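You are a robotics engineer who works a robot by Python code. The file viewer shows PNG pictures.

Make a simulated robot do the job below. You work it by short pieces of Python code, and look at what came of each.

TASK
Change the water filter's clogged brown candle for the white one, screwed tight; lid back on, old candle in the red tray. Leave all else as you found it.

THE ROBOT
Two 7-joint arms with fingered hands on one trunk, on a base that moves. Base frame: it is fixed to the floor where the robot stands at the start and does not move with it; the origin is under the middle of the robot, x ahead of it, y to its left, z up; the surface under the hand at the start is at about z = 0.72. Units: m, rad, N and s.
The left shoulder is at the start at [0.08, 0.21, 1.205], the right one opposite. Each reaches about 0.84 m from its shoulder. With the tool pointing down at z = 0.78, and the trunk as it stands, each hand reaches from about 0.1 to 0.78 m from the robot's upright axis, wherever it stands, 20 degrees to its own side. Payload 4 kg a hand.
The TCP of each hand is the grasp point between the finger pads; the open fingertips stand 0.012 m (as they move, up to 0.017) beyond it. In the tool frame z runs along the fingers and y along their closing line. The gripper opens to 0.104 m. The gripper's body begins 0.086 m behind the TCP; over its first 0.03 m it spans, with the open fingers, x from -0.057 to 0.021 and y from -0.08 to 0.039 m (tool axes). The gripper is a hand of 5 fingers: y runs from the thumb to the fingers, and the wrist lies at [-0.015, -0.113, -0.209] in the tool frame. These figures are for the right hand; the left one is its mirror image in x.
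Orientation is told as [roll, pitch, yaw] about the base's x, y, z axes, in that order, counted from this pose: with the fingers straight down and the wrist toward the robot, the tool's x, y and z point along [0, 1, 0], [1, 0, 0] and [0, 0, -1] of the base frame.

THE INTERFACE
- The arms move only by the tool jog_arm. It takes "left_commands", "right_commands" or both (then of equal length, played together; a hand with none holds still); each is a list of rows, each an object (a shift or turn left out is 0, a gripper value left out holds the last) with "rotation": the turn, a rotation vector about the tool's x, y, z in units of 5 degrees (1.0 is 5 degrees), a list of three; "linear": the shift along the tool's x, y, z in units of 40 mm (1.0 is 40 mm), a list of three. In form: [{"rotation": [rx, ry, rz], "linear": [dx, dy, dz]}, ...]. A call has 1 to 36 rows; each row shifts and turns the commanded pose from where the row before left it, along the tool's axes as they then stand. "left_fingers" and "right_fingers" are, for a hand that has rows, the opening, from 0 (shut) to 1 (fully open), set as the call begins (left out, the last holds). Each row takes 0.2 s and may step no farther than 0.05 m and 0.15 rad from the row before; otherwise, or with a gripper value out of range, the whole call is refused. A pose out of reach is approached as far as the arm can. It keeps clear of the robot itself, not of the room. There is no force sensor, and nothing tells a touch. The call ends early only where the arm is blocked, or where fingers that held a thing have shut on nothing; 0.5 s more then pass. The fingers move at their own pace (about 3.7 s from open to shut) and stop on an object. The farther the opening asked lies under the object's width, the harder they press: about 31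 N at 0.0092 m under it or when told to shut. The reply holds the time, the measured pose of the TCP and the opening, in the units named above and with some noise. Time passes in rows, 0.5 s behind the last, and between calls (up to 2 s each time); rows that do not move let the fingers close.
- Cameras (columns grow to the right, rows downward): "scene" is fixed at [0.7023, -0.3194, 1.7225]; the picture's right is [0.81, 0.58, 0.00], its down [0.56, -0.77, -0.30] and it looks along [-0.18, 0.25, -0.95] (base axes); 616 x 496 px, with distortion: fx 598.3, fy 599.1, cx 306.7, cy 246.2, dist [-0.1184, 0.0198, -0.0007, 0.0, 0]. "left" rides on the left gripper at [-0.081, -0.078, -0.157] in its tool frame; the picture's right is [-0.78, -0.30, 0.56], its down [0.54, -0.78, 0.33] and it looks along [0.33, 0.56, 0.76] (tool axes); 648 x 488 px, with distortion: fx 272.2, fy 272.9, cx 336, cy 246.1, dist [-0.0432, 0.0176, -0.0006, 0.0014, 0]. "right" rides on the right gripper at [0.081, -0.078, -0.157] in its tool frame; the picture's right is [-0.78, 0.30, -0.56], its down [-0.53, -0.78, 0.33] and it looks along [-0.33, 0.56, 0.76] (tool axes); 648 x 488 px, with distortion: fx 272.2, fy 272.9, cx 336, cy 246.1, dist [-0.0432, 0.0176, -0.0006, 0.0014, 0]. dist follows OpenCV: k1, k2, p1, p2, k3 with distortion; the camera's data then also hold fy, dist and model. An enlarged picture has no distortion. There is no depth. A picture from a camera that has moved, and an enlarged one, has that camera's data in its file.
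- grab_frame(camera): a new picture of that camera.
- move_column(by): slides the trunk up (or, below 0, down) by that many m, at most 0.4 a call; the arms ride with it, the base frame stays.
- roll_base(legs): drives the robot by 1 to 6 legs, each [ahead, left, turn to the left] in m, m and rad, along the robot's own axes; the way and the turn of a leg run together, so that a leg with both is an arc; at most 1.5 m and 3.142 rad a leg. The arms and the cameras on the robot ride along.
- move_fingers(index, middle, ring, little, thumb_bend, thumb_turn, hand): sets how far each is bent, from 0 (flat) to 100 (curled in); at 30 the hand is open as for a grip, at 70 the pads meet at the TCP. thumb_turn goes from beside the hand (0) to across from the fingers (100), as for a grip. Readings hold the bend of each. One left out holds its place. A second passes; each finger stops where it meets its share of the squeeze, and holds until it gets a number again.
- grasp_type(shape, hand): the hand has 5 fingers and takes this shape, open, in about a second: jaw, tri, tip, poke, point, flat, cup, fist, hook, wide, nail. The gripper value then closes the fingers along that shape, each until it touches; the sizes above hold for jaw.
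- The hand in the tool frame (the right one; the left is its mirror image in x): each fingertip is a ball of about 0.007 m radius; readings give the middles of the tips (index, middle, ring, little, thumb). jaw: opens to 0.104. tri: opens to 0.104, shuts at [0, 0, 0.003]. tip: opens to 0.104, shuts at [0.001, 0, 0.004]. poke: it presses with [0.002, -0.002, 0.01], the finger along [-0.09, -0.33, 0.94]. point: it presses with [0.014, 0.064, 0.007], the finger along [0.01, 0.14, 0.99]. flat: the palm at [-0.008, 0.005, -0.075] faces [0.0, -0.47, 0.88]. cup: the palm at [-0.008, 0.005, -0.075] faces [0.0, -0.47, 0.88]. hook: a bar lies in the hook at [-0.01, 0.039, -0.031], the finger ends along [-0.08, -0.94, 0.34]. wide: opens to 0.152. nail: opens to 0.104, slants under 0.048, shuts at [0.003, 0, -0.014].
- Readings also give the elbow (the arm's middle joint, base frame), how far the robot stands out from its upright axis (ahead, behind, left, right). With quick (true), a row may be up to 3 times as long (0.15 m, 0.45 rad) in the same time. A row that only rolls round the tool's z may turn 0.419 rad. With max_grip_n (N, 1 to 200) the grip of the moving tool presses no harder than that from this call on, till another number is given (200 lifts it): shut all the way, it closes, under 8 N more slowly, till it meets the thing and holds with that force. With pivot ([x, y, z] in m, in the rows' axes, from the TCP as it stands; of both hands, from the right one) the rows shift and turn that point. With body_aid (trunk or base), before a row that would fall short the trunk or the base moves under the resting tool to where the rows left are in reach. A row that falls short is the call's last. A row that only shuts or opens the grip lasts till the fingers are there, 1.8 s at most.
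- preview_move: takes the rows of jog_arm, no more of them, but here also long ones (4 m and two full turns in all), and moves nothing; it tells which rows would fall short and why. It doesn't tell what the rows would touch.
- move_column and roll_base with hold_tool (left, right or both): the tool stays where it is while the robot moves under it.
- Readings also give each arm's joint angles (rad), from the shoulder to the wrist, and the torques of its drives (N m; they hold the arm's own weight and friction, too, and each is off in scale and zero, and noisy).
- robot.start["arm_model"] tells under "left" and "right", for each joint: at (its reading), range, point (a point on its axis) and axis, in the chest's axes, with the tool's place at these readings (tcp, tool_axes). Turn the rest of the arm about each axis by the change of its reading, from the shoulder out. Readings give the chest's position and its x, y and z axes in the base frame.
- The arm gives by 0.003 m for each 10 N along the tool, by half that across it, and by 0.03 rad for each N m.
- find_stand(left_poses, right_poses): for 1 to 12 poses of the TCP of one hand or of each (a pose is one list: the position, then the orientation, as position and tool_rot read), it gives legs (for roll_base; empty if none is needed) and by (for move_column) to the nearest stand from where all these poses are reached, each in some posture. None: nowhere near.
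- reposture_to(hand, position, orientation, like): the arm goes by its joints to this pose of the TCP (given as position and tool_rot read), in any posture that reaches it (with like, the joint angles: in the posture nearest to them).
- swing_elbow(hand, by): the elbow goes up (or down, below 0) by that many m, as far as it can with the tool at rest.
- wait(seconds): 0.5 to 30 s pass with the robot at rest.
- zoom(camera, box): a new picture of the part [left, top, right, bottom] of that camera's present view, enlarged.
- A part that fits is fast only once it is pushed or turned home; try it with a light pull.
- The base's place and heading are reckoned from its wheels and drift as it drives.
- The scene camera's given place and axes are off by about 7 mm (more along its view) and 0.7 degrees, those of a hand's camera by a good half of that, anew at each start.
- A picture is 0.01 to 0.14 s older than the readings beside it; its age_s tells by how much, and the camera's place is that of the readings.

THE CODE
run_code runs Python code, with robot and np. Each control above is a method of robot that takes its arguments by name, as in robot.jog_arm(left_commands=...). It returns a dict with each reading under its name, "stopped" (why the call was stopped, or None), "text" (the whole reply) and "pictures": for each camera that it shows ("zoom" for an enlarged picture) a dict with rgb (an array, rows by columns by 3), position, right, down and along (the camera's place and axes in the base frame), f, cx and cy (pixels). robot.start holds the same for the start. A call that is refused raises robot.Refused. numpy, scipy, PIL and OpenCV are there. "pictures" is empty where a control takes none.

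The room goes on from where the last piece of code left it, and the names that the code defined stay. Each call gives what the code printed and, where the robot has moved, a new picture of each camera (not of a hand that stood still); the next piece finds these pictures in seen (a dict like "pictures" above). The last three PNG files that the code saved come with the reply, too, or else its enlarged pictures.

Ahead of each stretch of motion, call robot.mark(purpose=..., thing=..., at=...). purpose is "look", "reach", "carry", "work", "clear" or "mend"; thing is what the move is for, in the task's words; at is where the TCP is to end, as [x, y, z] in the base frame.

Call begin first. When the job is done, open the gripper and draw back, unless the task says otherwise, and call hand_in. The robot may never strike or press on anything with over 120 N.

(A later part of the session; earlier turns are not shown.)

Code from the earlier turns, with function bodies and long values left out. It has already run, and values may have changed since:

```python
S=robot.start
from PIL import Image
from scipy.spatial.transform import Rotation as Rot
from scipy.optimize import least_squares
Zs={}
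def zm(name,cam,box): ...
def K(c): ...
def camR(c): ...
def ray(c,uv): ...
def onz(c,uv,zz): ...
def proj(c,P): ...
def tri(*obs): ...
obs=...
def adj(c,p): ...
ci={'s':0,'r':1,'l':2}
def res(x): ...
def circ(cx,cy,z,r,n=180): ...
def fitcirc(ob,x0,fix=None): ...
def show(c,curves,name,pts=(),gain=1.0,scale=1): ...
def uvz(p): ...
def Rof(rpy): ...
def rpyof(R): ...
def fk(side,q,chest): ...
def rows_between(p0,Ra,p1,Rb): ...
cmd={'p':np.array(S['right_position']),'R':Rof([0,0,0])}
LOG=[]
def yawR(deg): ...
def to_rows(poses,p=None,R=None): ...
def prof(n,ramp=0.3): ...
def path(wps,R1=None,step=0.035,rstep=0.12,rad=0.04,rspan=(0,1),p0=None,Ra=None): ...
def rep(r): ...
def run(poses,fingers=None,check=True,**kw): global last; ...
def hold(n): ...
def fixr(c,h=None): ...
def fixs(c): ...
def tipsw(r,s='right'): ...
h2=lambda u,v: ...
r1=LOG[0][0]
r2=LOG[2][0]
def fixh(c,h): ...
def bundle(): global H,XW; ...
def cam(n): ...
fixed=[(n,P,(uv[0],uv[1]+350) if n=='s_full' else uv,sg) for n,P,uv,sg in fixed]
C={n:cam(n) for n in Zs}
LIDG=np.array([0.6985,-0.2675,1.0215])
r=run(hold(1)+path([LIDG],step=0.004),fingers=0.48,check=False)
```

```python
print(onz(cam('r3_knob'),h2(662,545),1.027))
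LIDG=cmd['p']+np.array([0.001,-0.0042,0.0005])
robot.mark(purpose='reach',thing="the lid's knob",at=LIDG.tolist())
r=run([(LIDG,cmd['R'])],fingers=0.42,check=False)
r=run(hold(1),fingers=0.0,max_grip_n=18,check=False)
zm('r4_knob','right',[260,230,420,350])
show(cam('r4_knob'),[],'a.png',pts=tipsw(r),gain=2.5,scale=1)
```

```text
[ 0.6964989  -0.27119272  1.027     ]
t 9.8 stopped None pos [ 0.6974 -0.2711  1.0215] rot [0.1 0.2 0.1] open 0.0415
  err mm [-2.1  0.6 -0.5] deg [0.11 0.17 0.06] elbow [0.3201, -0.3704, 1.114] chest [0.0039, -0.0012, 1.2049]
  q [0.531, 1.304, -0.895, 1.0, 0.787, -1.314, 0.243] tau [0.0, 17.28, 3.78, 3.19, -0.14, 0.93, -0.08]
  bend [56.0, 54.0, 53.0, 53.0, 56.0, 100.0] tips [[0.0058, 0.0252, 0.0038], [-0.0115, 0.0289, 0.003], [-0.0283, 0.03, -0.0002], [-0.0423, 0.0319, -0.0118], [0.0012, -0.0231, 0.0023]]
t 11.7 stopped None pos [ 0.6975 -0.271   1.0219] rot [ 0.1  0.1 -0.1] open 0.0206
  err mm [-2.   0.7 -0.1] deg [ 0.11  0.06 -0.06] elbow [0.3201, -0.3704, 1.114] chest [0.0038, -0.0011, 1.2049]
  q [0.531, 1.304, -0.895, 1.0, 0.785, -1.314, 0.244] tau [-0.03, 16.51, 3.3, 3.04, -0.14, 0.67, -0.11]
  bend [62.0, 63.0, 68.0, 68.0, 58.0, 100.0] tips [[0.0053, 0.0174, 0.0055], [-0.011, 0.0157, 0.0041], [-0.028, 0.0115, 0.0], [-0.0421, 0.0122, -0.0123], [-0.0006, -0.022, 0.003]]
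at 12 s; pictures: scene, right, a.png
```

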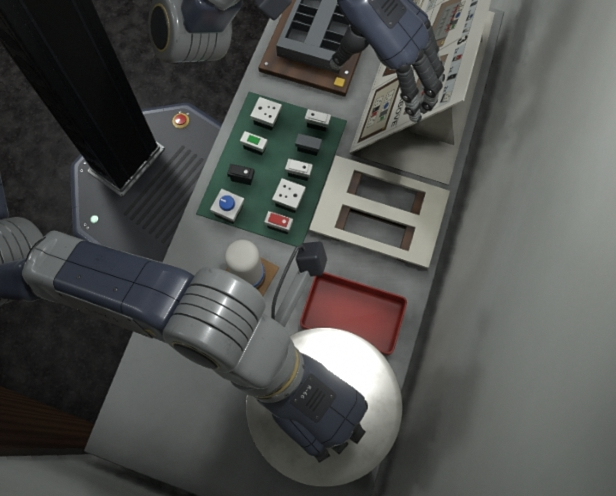

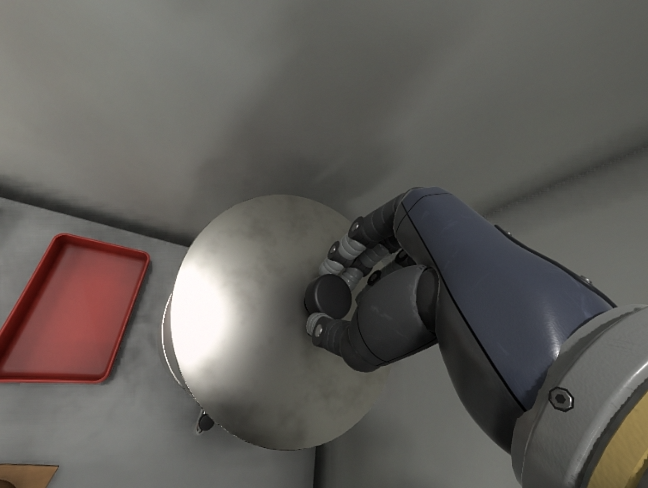

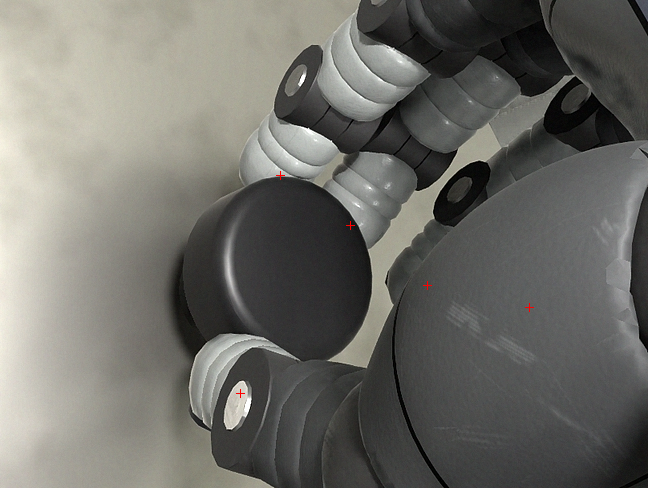

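```python
cmd['p']=cmd['p']+np.array([-0.0018,0.0006,-0.0003]); LIDG=cmd['p'].copy(); r_lidgrip=r
LIDT=np.array([0.492,-0.405,0.765])
robot.mark(purpose='carry',thing="the lid, to the free table top",at=LIDT.tolist())
r=run(path([LIDG+[0,0,0.04]],step=0.012))
zm('l5_filter','left',[488,0,648,240])
```

```text
t 13.3 stopped None pos [ 0.6984 -0.2711  1.062 ] rot [0.2 0.2 0.1] open 0.0182
  err mm [0.7 0.  0.3] deg [0.23 0.17 0.06] elbow [0.3273, -0.3691, 1.1386] chest [0.0042, -0.0012, 1.2048]
  q [0.518, 1.389, -0.88, 0.972, 0.829, -1.372, 0.239] tau [0.07, 18.31, 4.0, 3.32, -0.11, 0.95, -0.14]
  bend [62.0, 63.0, 68.0, 68.0, 58.0, 100.0] tips [[0.0053, 0.0174, 0.0055], [-0.011, 0.0157, 0.0041], [-0.028, 0.0115, 0.0], [-0.0421, 0.0122, -0.0123], [-0.0006, -0.022, 0.003]]
at 13 s; pictures: scene, right, 045_zoom.png
```

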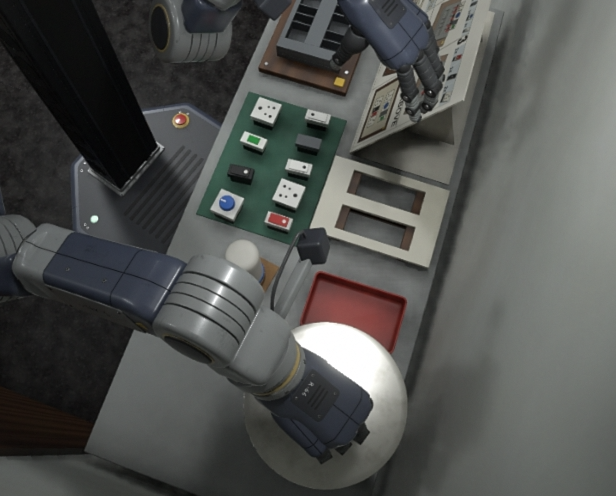

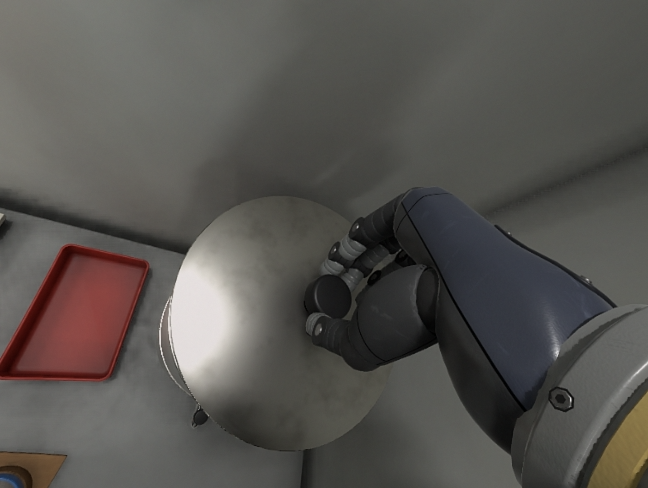

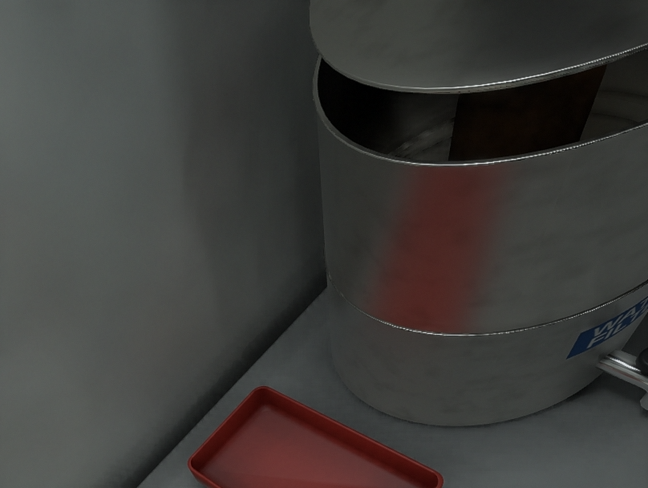

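```python
r=run(path([[0.497,-0.402,1.06],[0.492,-0.405,0.772]],step=0.035,rad=0.06))
zm('s6_in','scene',[230,310,430,496])
zm('s6_lid','scene',[60,340,240,496])
```

```text
t 17.7 stopped None pos [ 0.4923 -0.4034  0.7723] rot [0.1 0.2 0.1] open 0.0185
  err mm [0.3 1.6 0.3] deg [0.11 0.17 0.06] elbow [0.0863, -0.3502, 0.944] chest [0.0028, -0.002, 1.2062]
  q [1.389, 0.513, -1.143, 1.44, 0.644, -1.037, -0.298] tau [0.7, 8.57, 2.92, 5.7, 0.4, 1.09, -0.12]
  bend [62.0, 63.0, 68.0, 68.0, 58.0, 100.0] tips [[0.0053, 0.0174, 0.0055], [-0.011, 0.0157, 0.0041], [-0.028, 0.0115, 0.0], [-0.0421, 0.0122, -0.0123], [-0.0006, -0.022, 0.003]]
at 18 s; pictures: scene, right, 049_zoom.png, 050_zoom.png
```

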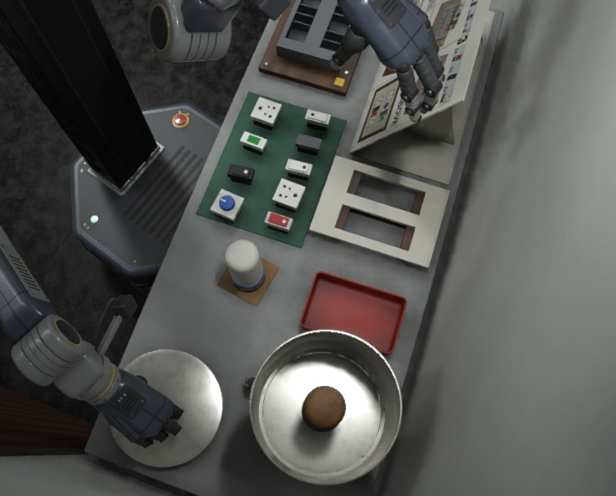

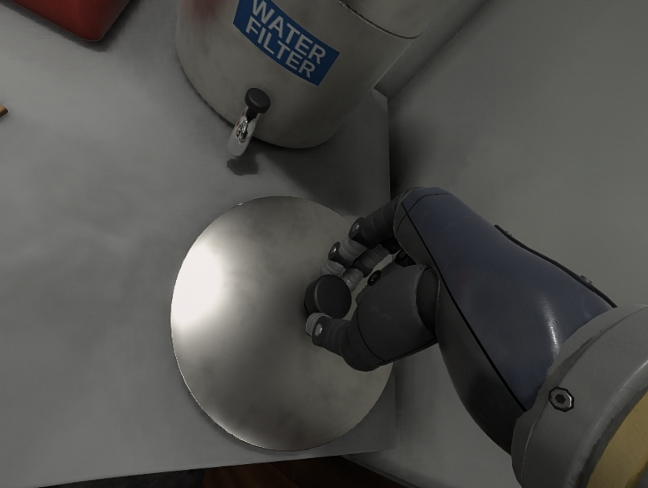

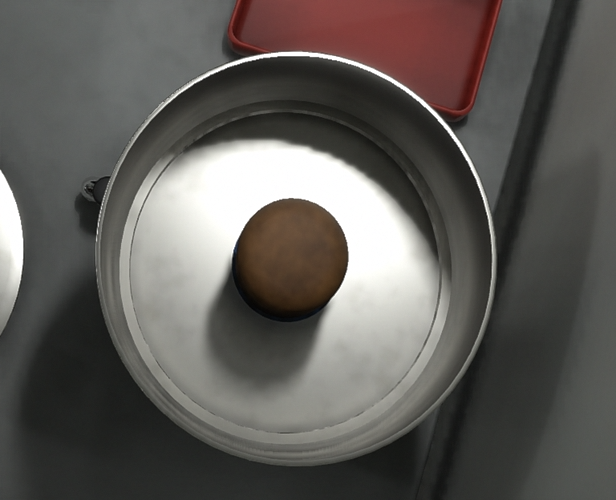

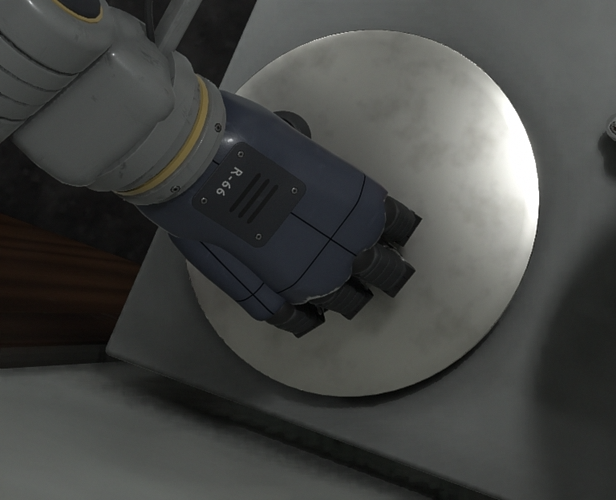

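```python
Zs['r6_full']=seen['right'];Zs['s6_full']=seen['scene']
zm('r6_corner','right',[340,410,460,488])
zm('r6_card','right',[0,60,110,160])
zm('s6_cand','scene',[290,380,358,438])
show(cam('r6_corner'),[],'a.png',pts=[XW['tc']],gain=2)
show(cam('r6_card'),[],'b.png',pts=[XW['cardB']],gain=1.5)
show(cam('s6_cand'),[],'c.png',gain=2)
```

```text
at 18 s; pictures: a.png, b.png, c.png
```

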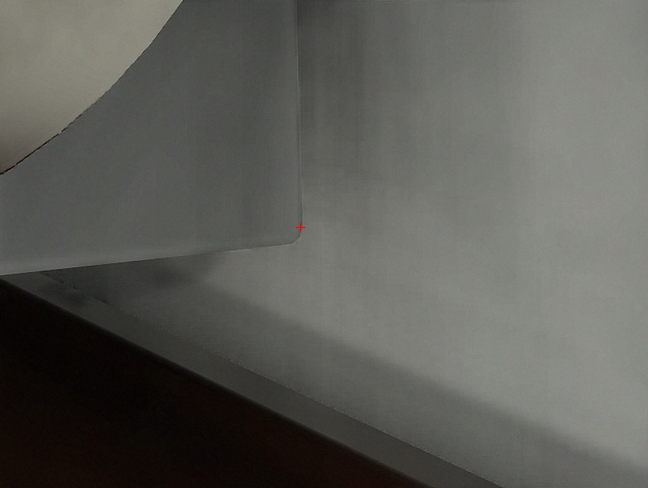

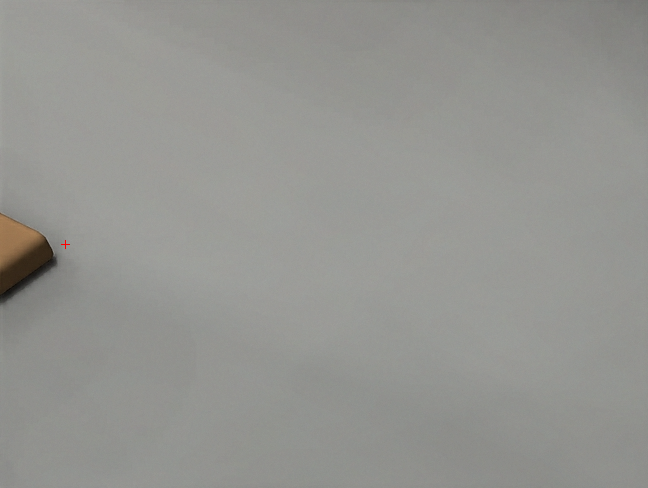

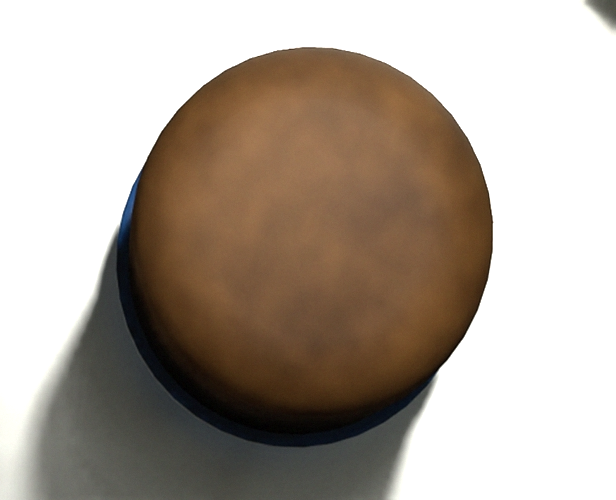

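```python
obs['cardB']+=[('r6_card',(51,245))]
obs['tc']=[('s6_lid',(104,351)),('r_fing',(147,358)),('r6_corner',(302,243))]
bundle()
r=run(path([[0.492,-0.405,0.756]],step=0.005),check=False)
zm('r7_edge','right',[150,300,390,488])
```

```text
[[-0.0054  0.0012  0.0014  0.0128  0.0114  0.0003]
 [ 0.0027  0.0005  0.0042 -0.0067  0.0008 -0.0065]
 [ 0.0011 -0.0014  0.0091  0.0023  0.0012  0.0013]] 24.137595450346097
cardA [ 0.4302 -0.1943  0.7234]
cardB [ 0.5086 -0.1843  0.7233]
cardC [ 0.4985 -0.1057  0.7233]
cardD [ 0.4199 -0.116   0.7234]
pl1 [0.7104 0.0364 0.7487]
knob [ 0.6983 -0.2679  1.0267]
tc [ 0.4236 -0.5408  0.7218]
[ 0.2  0.5 -0.4  0.3 -0.1  0.3 -0.3 -0.6  0.2  0.5  0.5 -0.6 -0.3  0.1
  0.1 -0.1  0.4 -0.4  0.4 -0.2 -0.4  0.6 -0.1 -0.5 -1.1  0.3 -0.1 -0.4
 -0.7 -0.2 -0.  -0.  -0.  -0.   0.8 -1.7  0.6  0.   0.6  0.1  1.3  0.1
 -0.   0.6  0.4 -0.4  0.5 -0.2 -0.4 -0.1 -0.3 -0.3  0.  -0.3  0.3 -0.4
 -0.3  0.1 -0.4  0.4  0.4 -0.3 -0.   0.  -0.1  0.   0.1  0.7 -0.3  0.7
 -0.3  0.4 -0.6  0.2  0.3  0.   0.2  0.1  0.4 -0.   0.3  0.1  0.2 -0.
  0.1  0.  -0.3  0.1 -0.2 -0.   0.   0.   0.   0.  -0.1  0.2 -0.4 -0.2
  0.3 -0.2  0.9  1.2 -0.1 -0.1 -1.1  0.2  0.1  1.6  1.4  0.   0.9  0.2
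  0.5 -1.3  0.2 -1.3  0.4 -0.5  1.1  0.5  0.2  0.3  0.2 -0.1 -0.2  0.1
  0.  -0.1 -0.  -0.1 -0.   0.   0.1  0.   0.  -0.4 -0.3  0.3  1.1  0.3
  0.5 -0.2  1.8  0.2 -0.7 -0.2 -0.2  0.  -0.9  0.5 -0.5  0.4  1.1 -0.4
 -0.3 -0.3 -0.1  0.4 -1.   0.   0.1  1.6  0.2 -0.4  1.  -0.5 -1.8]
t 19.1 stopped None pos [ 0.4925 -0.4038  0.7599] rot [ 0.1 -0.2  0. ] open 0.0186
  err mm [0.5 1.2 3.9] deg [ 0.06 -0.17  0.  ] elbow [0.0879, -0.3467, 0.9384] chest [0.002, 0.0001, 1.2054]
  q [1.388, 0.496, -1.143, 1.405, 0.642, -0.997, -0.323] tau [0.04, 7.88, 1.84, 3.0, -0.13, 0.41, -0.19]
  bend [62.0, 64.0, 68.0, 68.0, 58.0, 100.0] tips [[0.006, 0.0161, 0.0053], [-0.0107, 0.0147, 0.0041], [-0.028, 0.0115, 0.0], [-0.0421, 0.0122, -0.0123], [-0.0006, -0.022, 0.003]]
at 19 s; pictures: scene, right, 056_zoom.png
```

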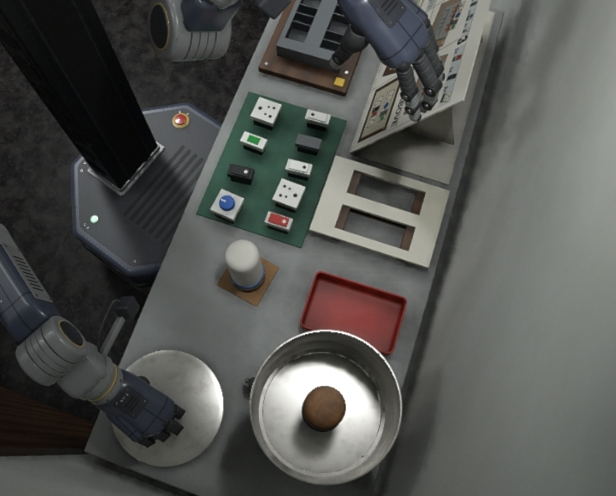

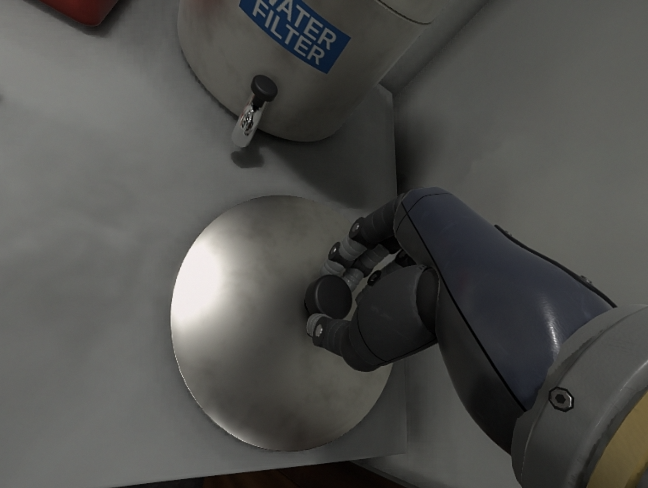

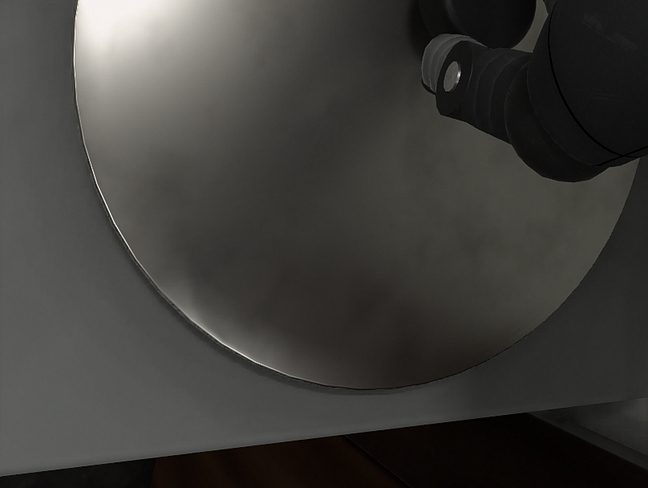

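```python
r_lidput=r
C={n:cam(n) for n in Zs}
print('lid0',fitcirc([(C['s_lid'],[(300,66),(104,265),(493,265),(300,468),(160,125),(436,410)])],[0.696,-0.265,1.0,0.095],fix={2:0.993}))
print('rim',fitcirc([(C['s6_in'],[(297,52),(95.5,258),(496,258),(297,466)])],[0.696,-0.265,0.99,0.095],fix={2:0.990}))
print('floor',fitcirc([(C['s6_in'],[(285,112),(130,270),(441,272),(285,433)])],[0.696,-0.265,0.86,0.085],fix={2:0.857}))
print('collar',fitcirc([(C['s6_cand'],[(117,255),(135,337),(200,417),(300,447),(400,417),(128,195)])],[0.696,-0.265,0.87,0.029],fix={2:0.868}))
print('cand',fitcirc([(C['s6_cand'],[(313,47),(493,228),(200,88),(425,87),(470,140),(470,320)])],[0.696,-0.265,0.96,0.027],fix={2:0.96}))
print('rim L',fitcirc([(C['l5_filter'],[(313,92),(335,135),(380,159),(440,165),(520,159),(600,141)]),(C['s6_in'],[(297,52),(95.5,258),(496,258),(297,466)])],[0.696,-0.265,0.99,0.095]))
print('blue',fitcirc([(C['s_candle'],[(164,290),(200,335),(245,346),(300,324),(329,265)]),(C['r_candle'],[(100,288),(140,320),(190,328),(240,313),(272,270)]),(C['l_candle'],[(390,148),(354,210),(390,277),(460,322),(540,334)])],[0.46,-0.15,.75,0.03]))
def candle_curves(x,y,top,R=0.0265,b=0.012):
    return [circ(x,y,top-b+b*np.sin(a),R-b+b*np.cos(a),300) for a in np.radians([0,25,50,75])]+[circ(x,y,top-0.1,R,300)]
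for n in ('s_candle','r_candle','l_candle'): show(C[n],candle_curves(0.4641,-0.1502,0.848),n+'.png',gain=1.4)
print(tri((C['s6_in'],(88,190)),(C['r6_full'],(238,143))),tri((C['r6_full'],(258,99)),(C['r2_left'],h2(693,762))))
```

```text
lid0 (array([ 0.6984, -0.2682,  0.993 ,  0.0928]), array([ 0.2,  0.2,  0.3,  0.2, -0.4, -0.4,  0. ]))
rim (array([ 0.6986, -0.2701,  0.99  ,  0.091 ]), array([-0.2,  0.1,  0.2, -0.2, -0. ]))
floor (array([ 0.6991, -0.2708,  0.857 ,  0.0831]), array([-0.4,  0.5,  0.4, -0.4, -0. ]))
collar (array([ 0.699 , -0.269 ,  0.868 ,  0.0298]), array([ 0.5, -0.6,  0.7, -0.6,  0.2, -0.2,  0. ]))
cand (array([ 0.6985, -0.27  ,  0.96  ,  0.026 ]), array([-0.9,  0.4,  0.6, -0.3,  0.8, -0.6,  0. ]))
rim L (array([ 0.6988, -0.2697,  0.9889,  0.0913]), array([ 0.8,  0.5,  1.3, -0.9, -0.7, -0.2, -0.6,  0.7, -1. , -0.2]))
blue (array([ 0.4641, -0.1502,  0.7448,  0.0289]), array([-1.2,  0.3,  0.8,  0.2, -0.4,  1.5,  1.6,  1.6, -1.2, -1.2,  0.9,
        0.4, -1.8,  0.4, -1.1]))
(array([ 0.57434148, -0.29574379,  0.74861948]), [0.0012, 0.0012]) (array([ 0.58924706, -0.29112759,  0.7828697 ]), [0.0001, 0.0001])
at 19 s; pictures: s_candle.png, r_candle.png, l_candle.png
```

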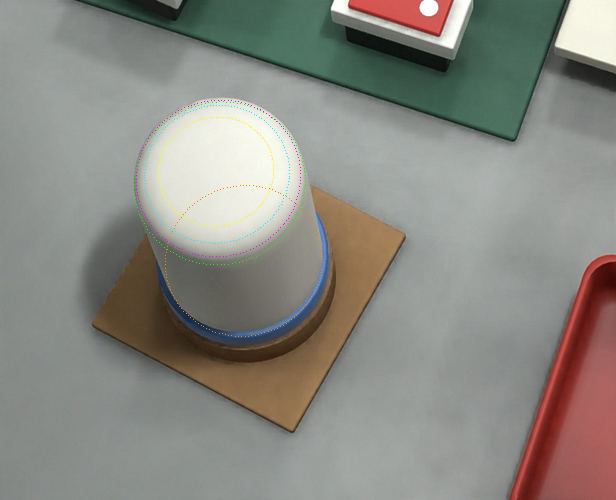

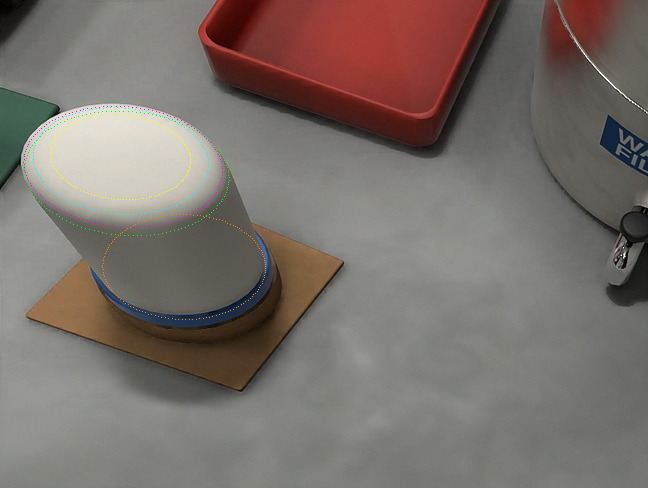

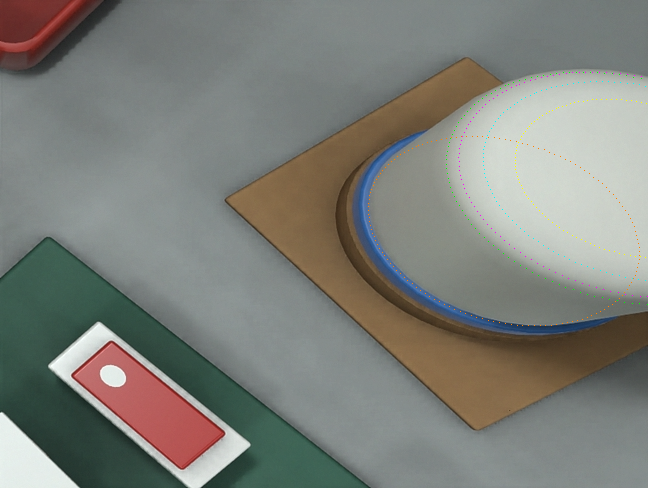

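```python
cmd['p']=cmd['p']+np.array([0.0003,0.0008,0.0])
FC=np.array([0.6987,-0.2700]); GOFF=np.array([-0.0015,0,0])
def cpose(c,z,yaw,off=None):
    off=GOFF if off is None else off
    R=yawR(yaw);return np.array([c[0],c[1],z])-R@off,R
p1,R1=cpose(FC,1.0,-70)
up=hold(2)+path([cmd['p']+[0,0,0.035]],step=0.02)
ps=path([[0.51,-0.393,1.05],[p1[0]-0.005,p1[1]-0.003,1.05],p1],R1,step=0.042,rad=[0.09,0.04],rspan=(0.1,0.92),p0=up[-1][0])
test=up+ps+[cpose(FC,0.94,y) for y in range(-70,61,10)]
print(len(up),len(ps)); print(robot.preview_move(right_commands=to_rows(test[len(up):][-36:]))['text'])
print(np.round([[np.hypot(*(p[:2]-FC)),p[2]] for p,_ in ps],3).tolist())
robot.mark(purpose='clear',thing='the lid',at=up[-1][0].tolist())
r=run(up,fingers=0.72,check=False)
Zs['r8_full']=r['pictures'].get('right')
robot.mark(purpose='reach',thing='the clogged brown candle',at=[0.699,-0.27,0.94])
r=run(ps)
zm('r9_in','right',[160,190,420,450])
show(cam('r9_in'),candle_curves(*FC,0.968)+[circ(*FC,0.989,0.091,600)],'a.png',gain=1.5,scale=2)
```

```text
4 17
every row is in reach
right fingertips at the last pose, as now bent (base frame): [[0.701, -0.252, 0.935], [0.715, -0.261, 0.936], [0.727, -0.274, 0.94], [0.741, -0.28, 0.952], [0.687, -0.288, 0.937]]
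[[0.246, 0.799], [0.244, 0.814], [0.242, 0.837], [0.24, 0.867], [0.237, 0.904], [0.234, 0.941], [0.23, 0.978], [0.217, 1.013], [0.19, 1.038], [0.155, 1.049], [0.118, 1.05], [0.081, 1.05], [0.043, 1.05], [0.015, 1.042], [0.003, 1.023], [0.001, 1.008], [0.002, 1.0]]
t 21.5 stopped None pos [ 0.4931 -0.404   0.7913] rot [0.1 0.2 0. ] open 0.0753
  err mm [0.8 0.2 0.3] deg [ 0.06  0.17 -0.  ] elbow [0.091, -0.3545, 0.9455] chest [0.0037, -0.0009, 1.2063]
  q [1.379, 0.529, -1.121, 1.48, 0.644, -1.087, -0.278] tau [-0.1, 8.98, 2.74, 5.11, 0.35, 0.9, -0.15]
  bend [41.0, 41.0, 41.0, 44.0, 41.0, 99.0] tips [[0.0061, 0.0438, 0.0039], [-0.0106, 0.0449, 0.0035], [-0.0279, 0.0453, -0.0002], [-0.0416, 0.0445, -0.0131], [-0.0017, -0.0467, 0.0034]]
t 25.2 stopped None pos [ 0.7008 -0.2683  0.9998] rot [ -0.1   0.  -69.8] open 0.0753
  err mm [ 0.7  1.2 -0.2] deg [-0.02  0.05  0.16] elbow [0.3696, -0.2621, 1.1409] chest [0.0044, -0.0005, 1.2056]
  q [0.129, 1.396, -0.85, 0.555, 0.202, -1.686, 1.4] tau [0.32, 18.11, 1.02, 3.89, -0.89, 0.17, -0.11]
  bend [41.0, 41.0, 41.0, 44.0, 41.0, 99.0] tips [[0.0061, 0.0438, 0.0039], [-0.0106, 0.0449, 0.0035], [-0.0279, 0.0453, -0.0002], [-0.0416, 0.0445, -0.0131], [-0.0017, -0.0467, 0.0034]]
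at 25 s; pictures: scene, right, a.png
```

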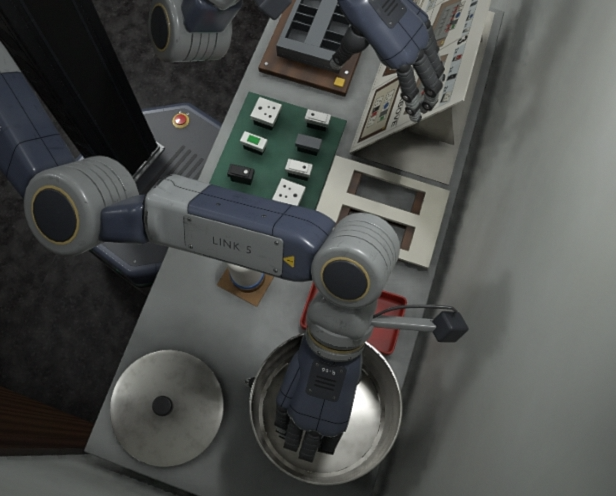

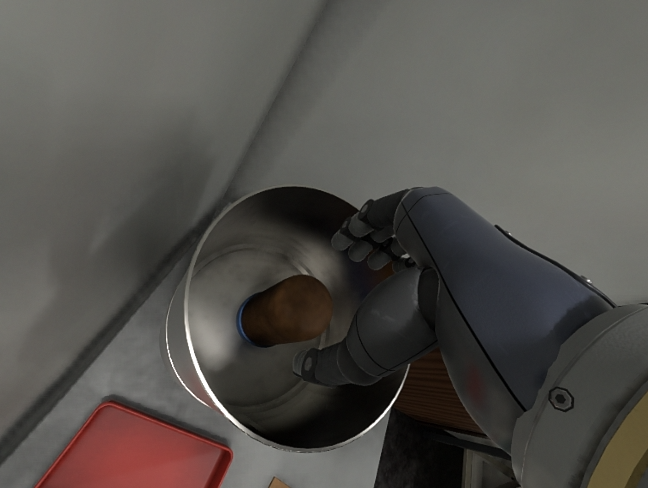

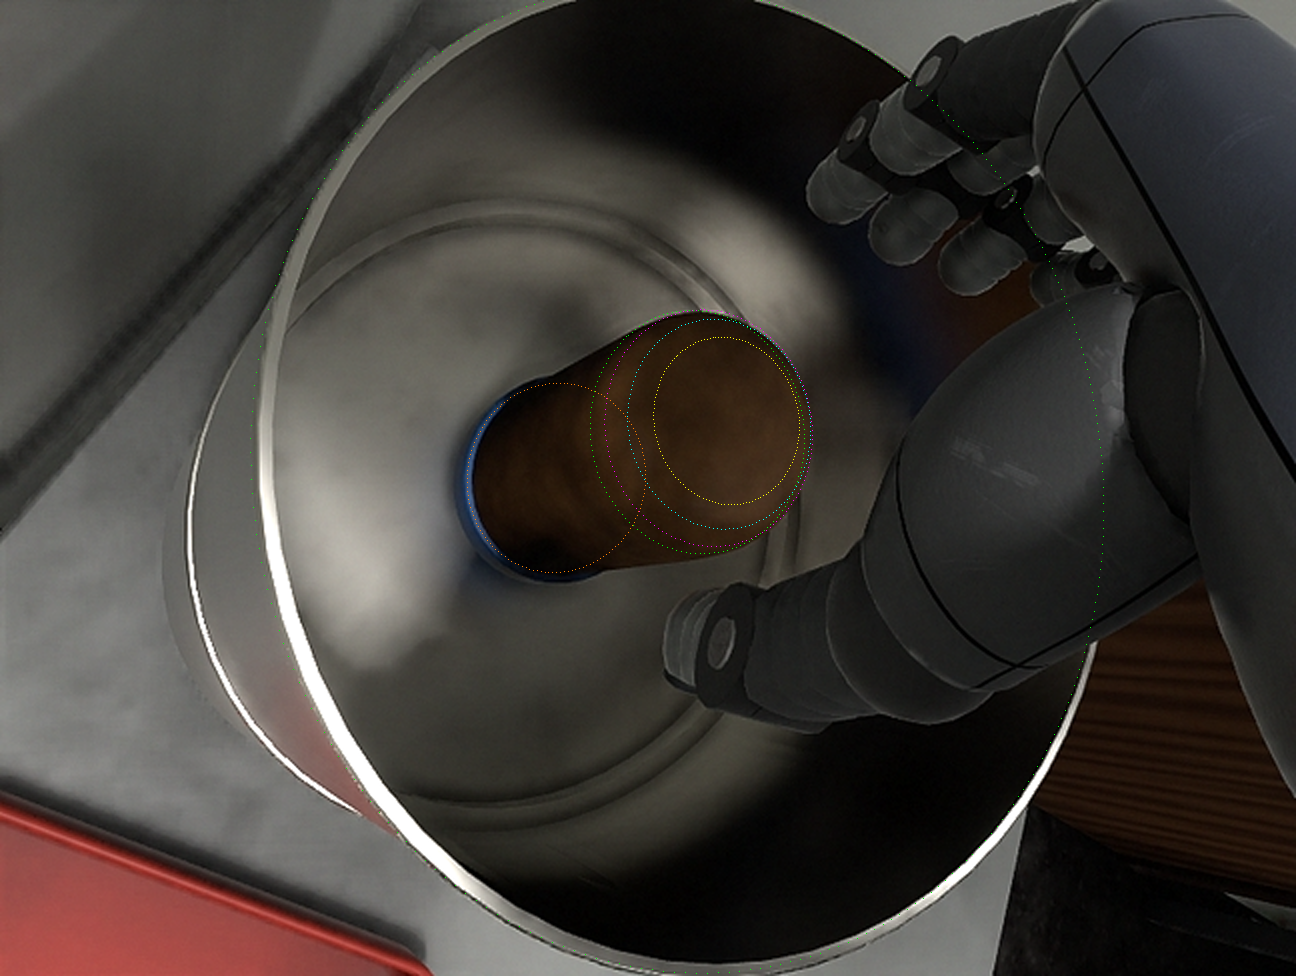

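```python
Zs['s9_full']=seen['scene'];Zs['r9_full']=seen['right']
zm('s9_lid','scene',[95,335,240,480]);zm('s9_tap','scene',[225,355,295,420])
cmd['p']=cmd['p']+np.array([0.0006,0.0007,0.0])
ZG=0.938
r=run(path([cpose(FC,ZG,-70)[0]],step=0.02),check=False)
r=run(hold(1),fingers=0.0,max_grip_n=31,check=False)
zm('r10_in','right',[160,190,420,450])
show(cam('r10_in'),candle_curves(*FC,0.968)+[circ(*FC,0.989,0.091,600)],'a.png',gain=1.8,scale=2,pts=tipsw(r))
```

```text
t 26.7 stopped None pos [ 0.7009 -0.2681  0.9385] rot [ -0.1   0.  -69.8] open 0.0753
  err mm [0.8 1.4 0.5] deg [-0.02  0.05  0.16] elbow [0.36, -0.2614, 1.1099] chest [0.0043, -0.0006, 1.2056]
  q [0.126, 1.29, -0.855, 0.539, 0.169, -1.59, 1.456] tau [-0.2, 18.51, 1.16, 3.47, -0.83, 0.19, -0.13]
  bend [41.0, 41.0, 41.0, 44.0, 41.0, 99.0] tips [[0.0061, 0.0438, 0.0039], [-0.0106, 0.0449, 0.0035], [-0.0279, 0.0453, -0.0002], [-0.0416, 0.0445, -0.0131], [-0.0017, -0.0467, 0.0034]]
t 28.7 stopped None pos [ 0.701  -0.2676  0.9382] rot [ -0.1   0.  -69.7] open 0.038
  err mm [0.9 1.9 0.2] deg [-0.02  0.05  0.27] elbow [0.3615, -0.2622, 1.1111] chest [0.0041, -0.0004, 1.2057]
  q [0.126, 1.29, -0.855, 0.536, 0.169, -1.588, 1.456] tau [0.96, 18.9, 1.11, 3.11, -1.14, 0.23, -0.13]
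  bend [53.0, 53.0, 59.0, 59.0, 55.0, 100.0] tips [[0.0057, 0.0303, 0.004], [-0.0112, 0.0294, 0.0039], [-0.0278, 0.0219, -0.0002], [-0.0417, 0.0247, -0.0127], [0.0, -0.0291, 0.0026]]
at 29 s; pictures: scene, right, a.png
```

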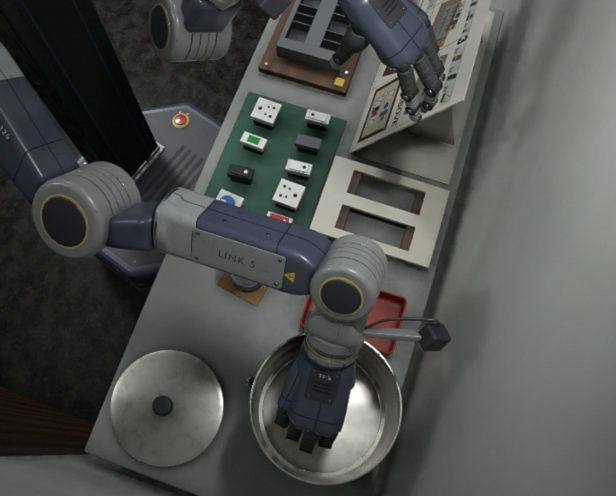

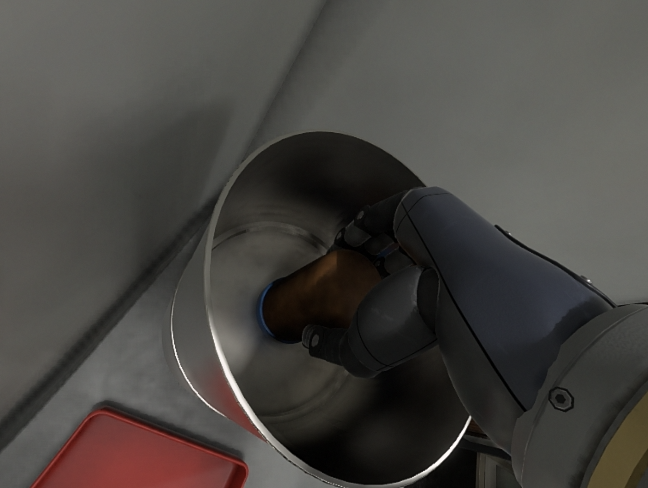

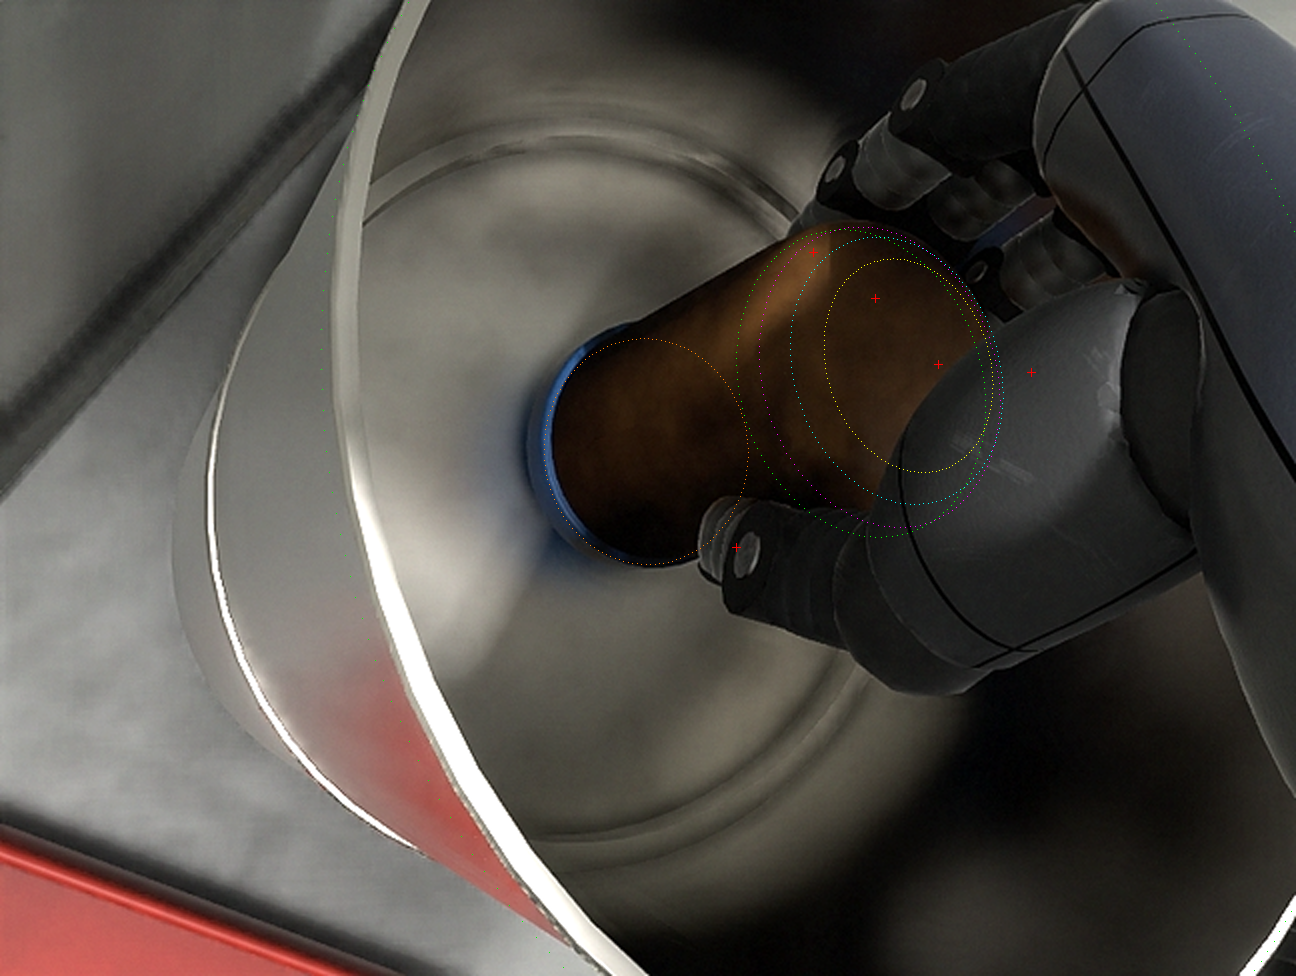

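```python
cmd['p']=cmd['p']+np.array([0.0005,0.0012,0.0])
def turn(deg,dz=0.0,c=None,rstep=8.0):
    c=FC if c is None else c;c3=np.array([c[0],c[1],0.]);n=1
    while np.diff(np.r_[0,prof(n,0.2)]).max()*abs(deg)>rstep: n+=1
    out=[]
    for s in prof(n,0.2):
        Q=Rot.from_euler('z',deg*s,degrees=True).as_matrix()
        out.append((c3+Q@(cmd['p']-c3)+[0,0,dz*s],Q@cmd['R']))
    return out
robot.mark(purpose='work',thing='unscrew the brown candle',at=[0.699,-0.27,0.938])
r=run(turn(15,rstep=5),check=False)
zm('s11_tap','scene',[225,355,295,420]);zm('r11_in','right',[160,190,420,450])
def pair(a,b,name,g=1.8): Image.fromarray(np.clip(np.hstack([Zs[a]['rgb'],Zs[b]['rgb']])*g,0,255).astype(np.uint8)).save(name)
pair('s9_tap','s11_tap','a.png');pair('r10_in','r11_in','b.png',2.5)
```

```text
t 29.9 stopped None pos [ 0.7    -0.2691  0.9367] rot [ -0.2   0.1 -55.5] open 0.0378
  err mm [-0.1 -1.2 -1.3] deg [-0.    0.21 -0.52] elbow [0.3473, -0.2975, 1.0957] chest [0.0042, -0.001, 1.2056]
  q [0.244, 1.222, -0.904, 0.754, 0.223, -1.529, 1.265] tau [-0.05, 17.16, 1.85, 3.89, -0.72, 0.31, -0.28]
  bend [52.0, 53.0, 59.0, 59.0, 55.0, 99.0] tips [[0.0057, 0.0303, 0.004], [-0.0129, 0.0291, 0.0041], [-0.0278, 0.0219, -0.0002], [-0.0431, 0.0236, -0.0115], [0.0039, -0.0291, 0.0024]]
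at 30 s; pictures: scene, right, a.png, b.png
```

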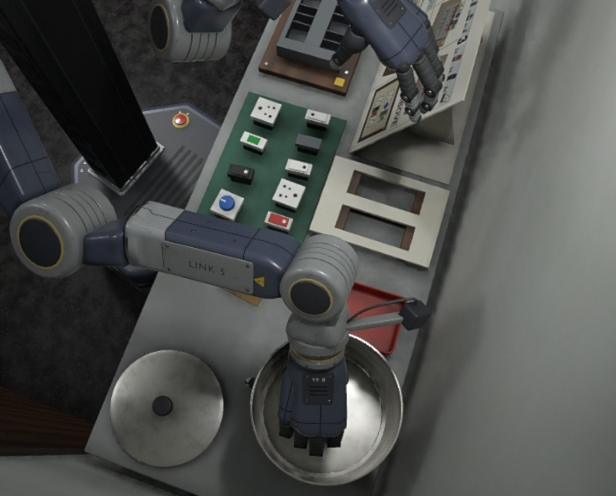

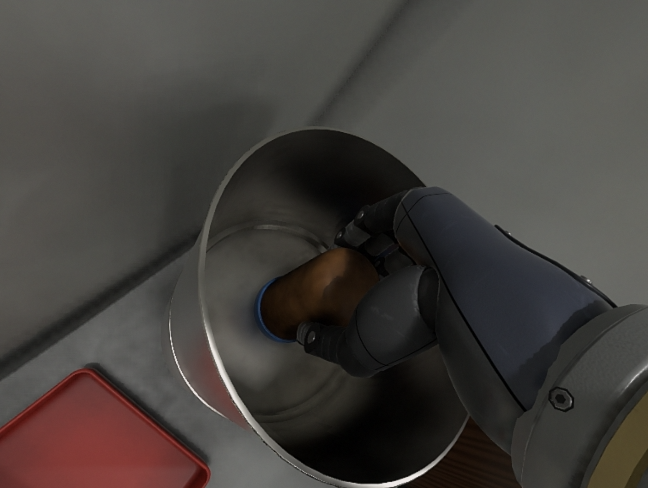

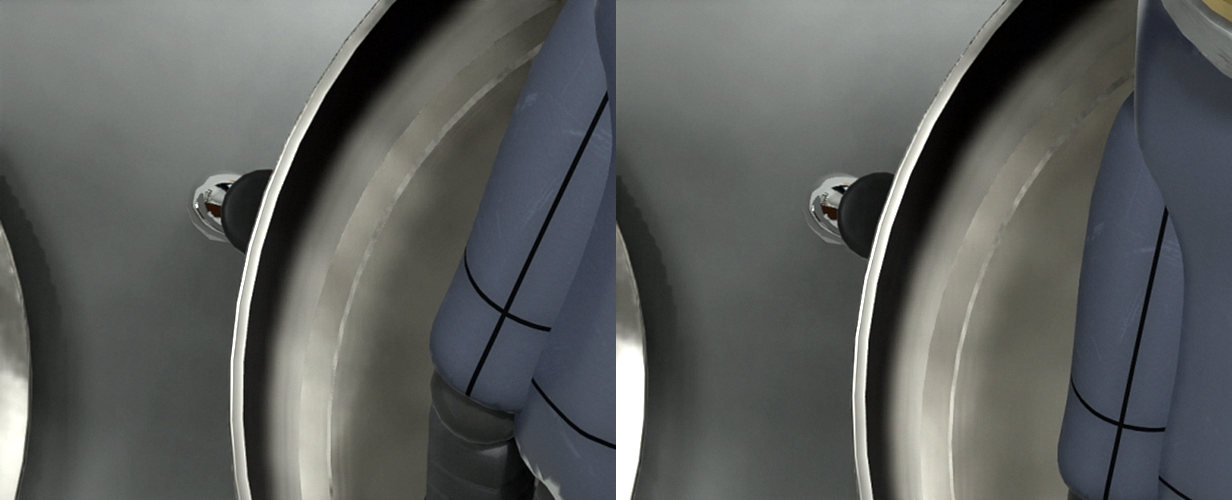

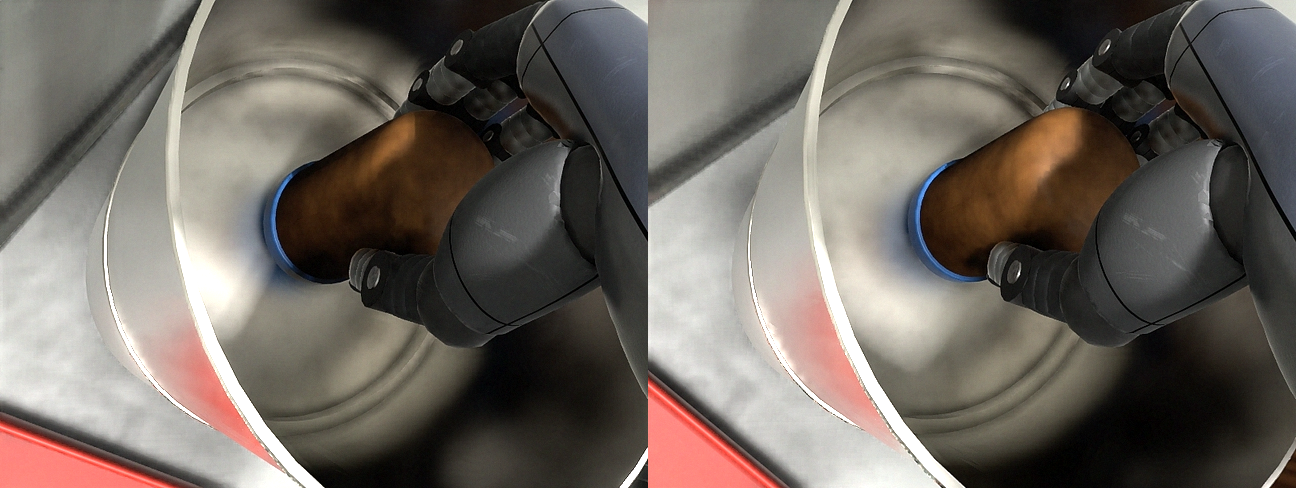

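```python
zm('r11_c','right',[245,235,385,350])
r=run(turn(35,rstep=7),check=False)
zm('s12_tap','scene',[225,355,295,420]);zm('r12_c','right',[245,235,385,350])
pair('s9_tap','s12_tap','a.png');pair('r11_c','r12_c','b.png',3.0)
```

```text
t 31.4 stopped None pos [ 0.698  -0.2685  0.9377] rot [  0.1  -0.1 -20.6] open 0.0373
  err mm [-0.6 -1.1 -0.3] deg [ 0.01 -0.13 -0.63] elbow [0.3114, -0.3452, 1.0675] chest [0.0035, -0.0015, 1.2043]
  q [0.463, 1.129, -0.929, 1.007, 0.436, -1.285, 0.675] tau [0.27, 17.13, 3.7, 3.38, -0.69, 1.18, -0.22]
  bend [52.0, 52.0, 59.0, 59.0, 55.0, 100.0] tips [[0.0057, 0.0303, 0.004], [-0.0115, 0.0294, 0.0049], [-0.0278, 0.0219, -0.0002], [-0.0431, 0.0236, -0.0115], [-0.0006, -0.0292, 0.0037]]
at 31 s; pictures: scene, right, a.png, b.png
```

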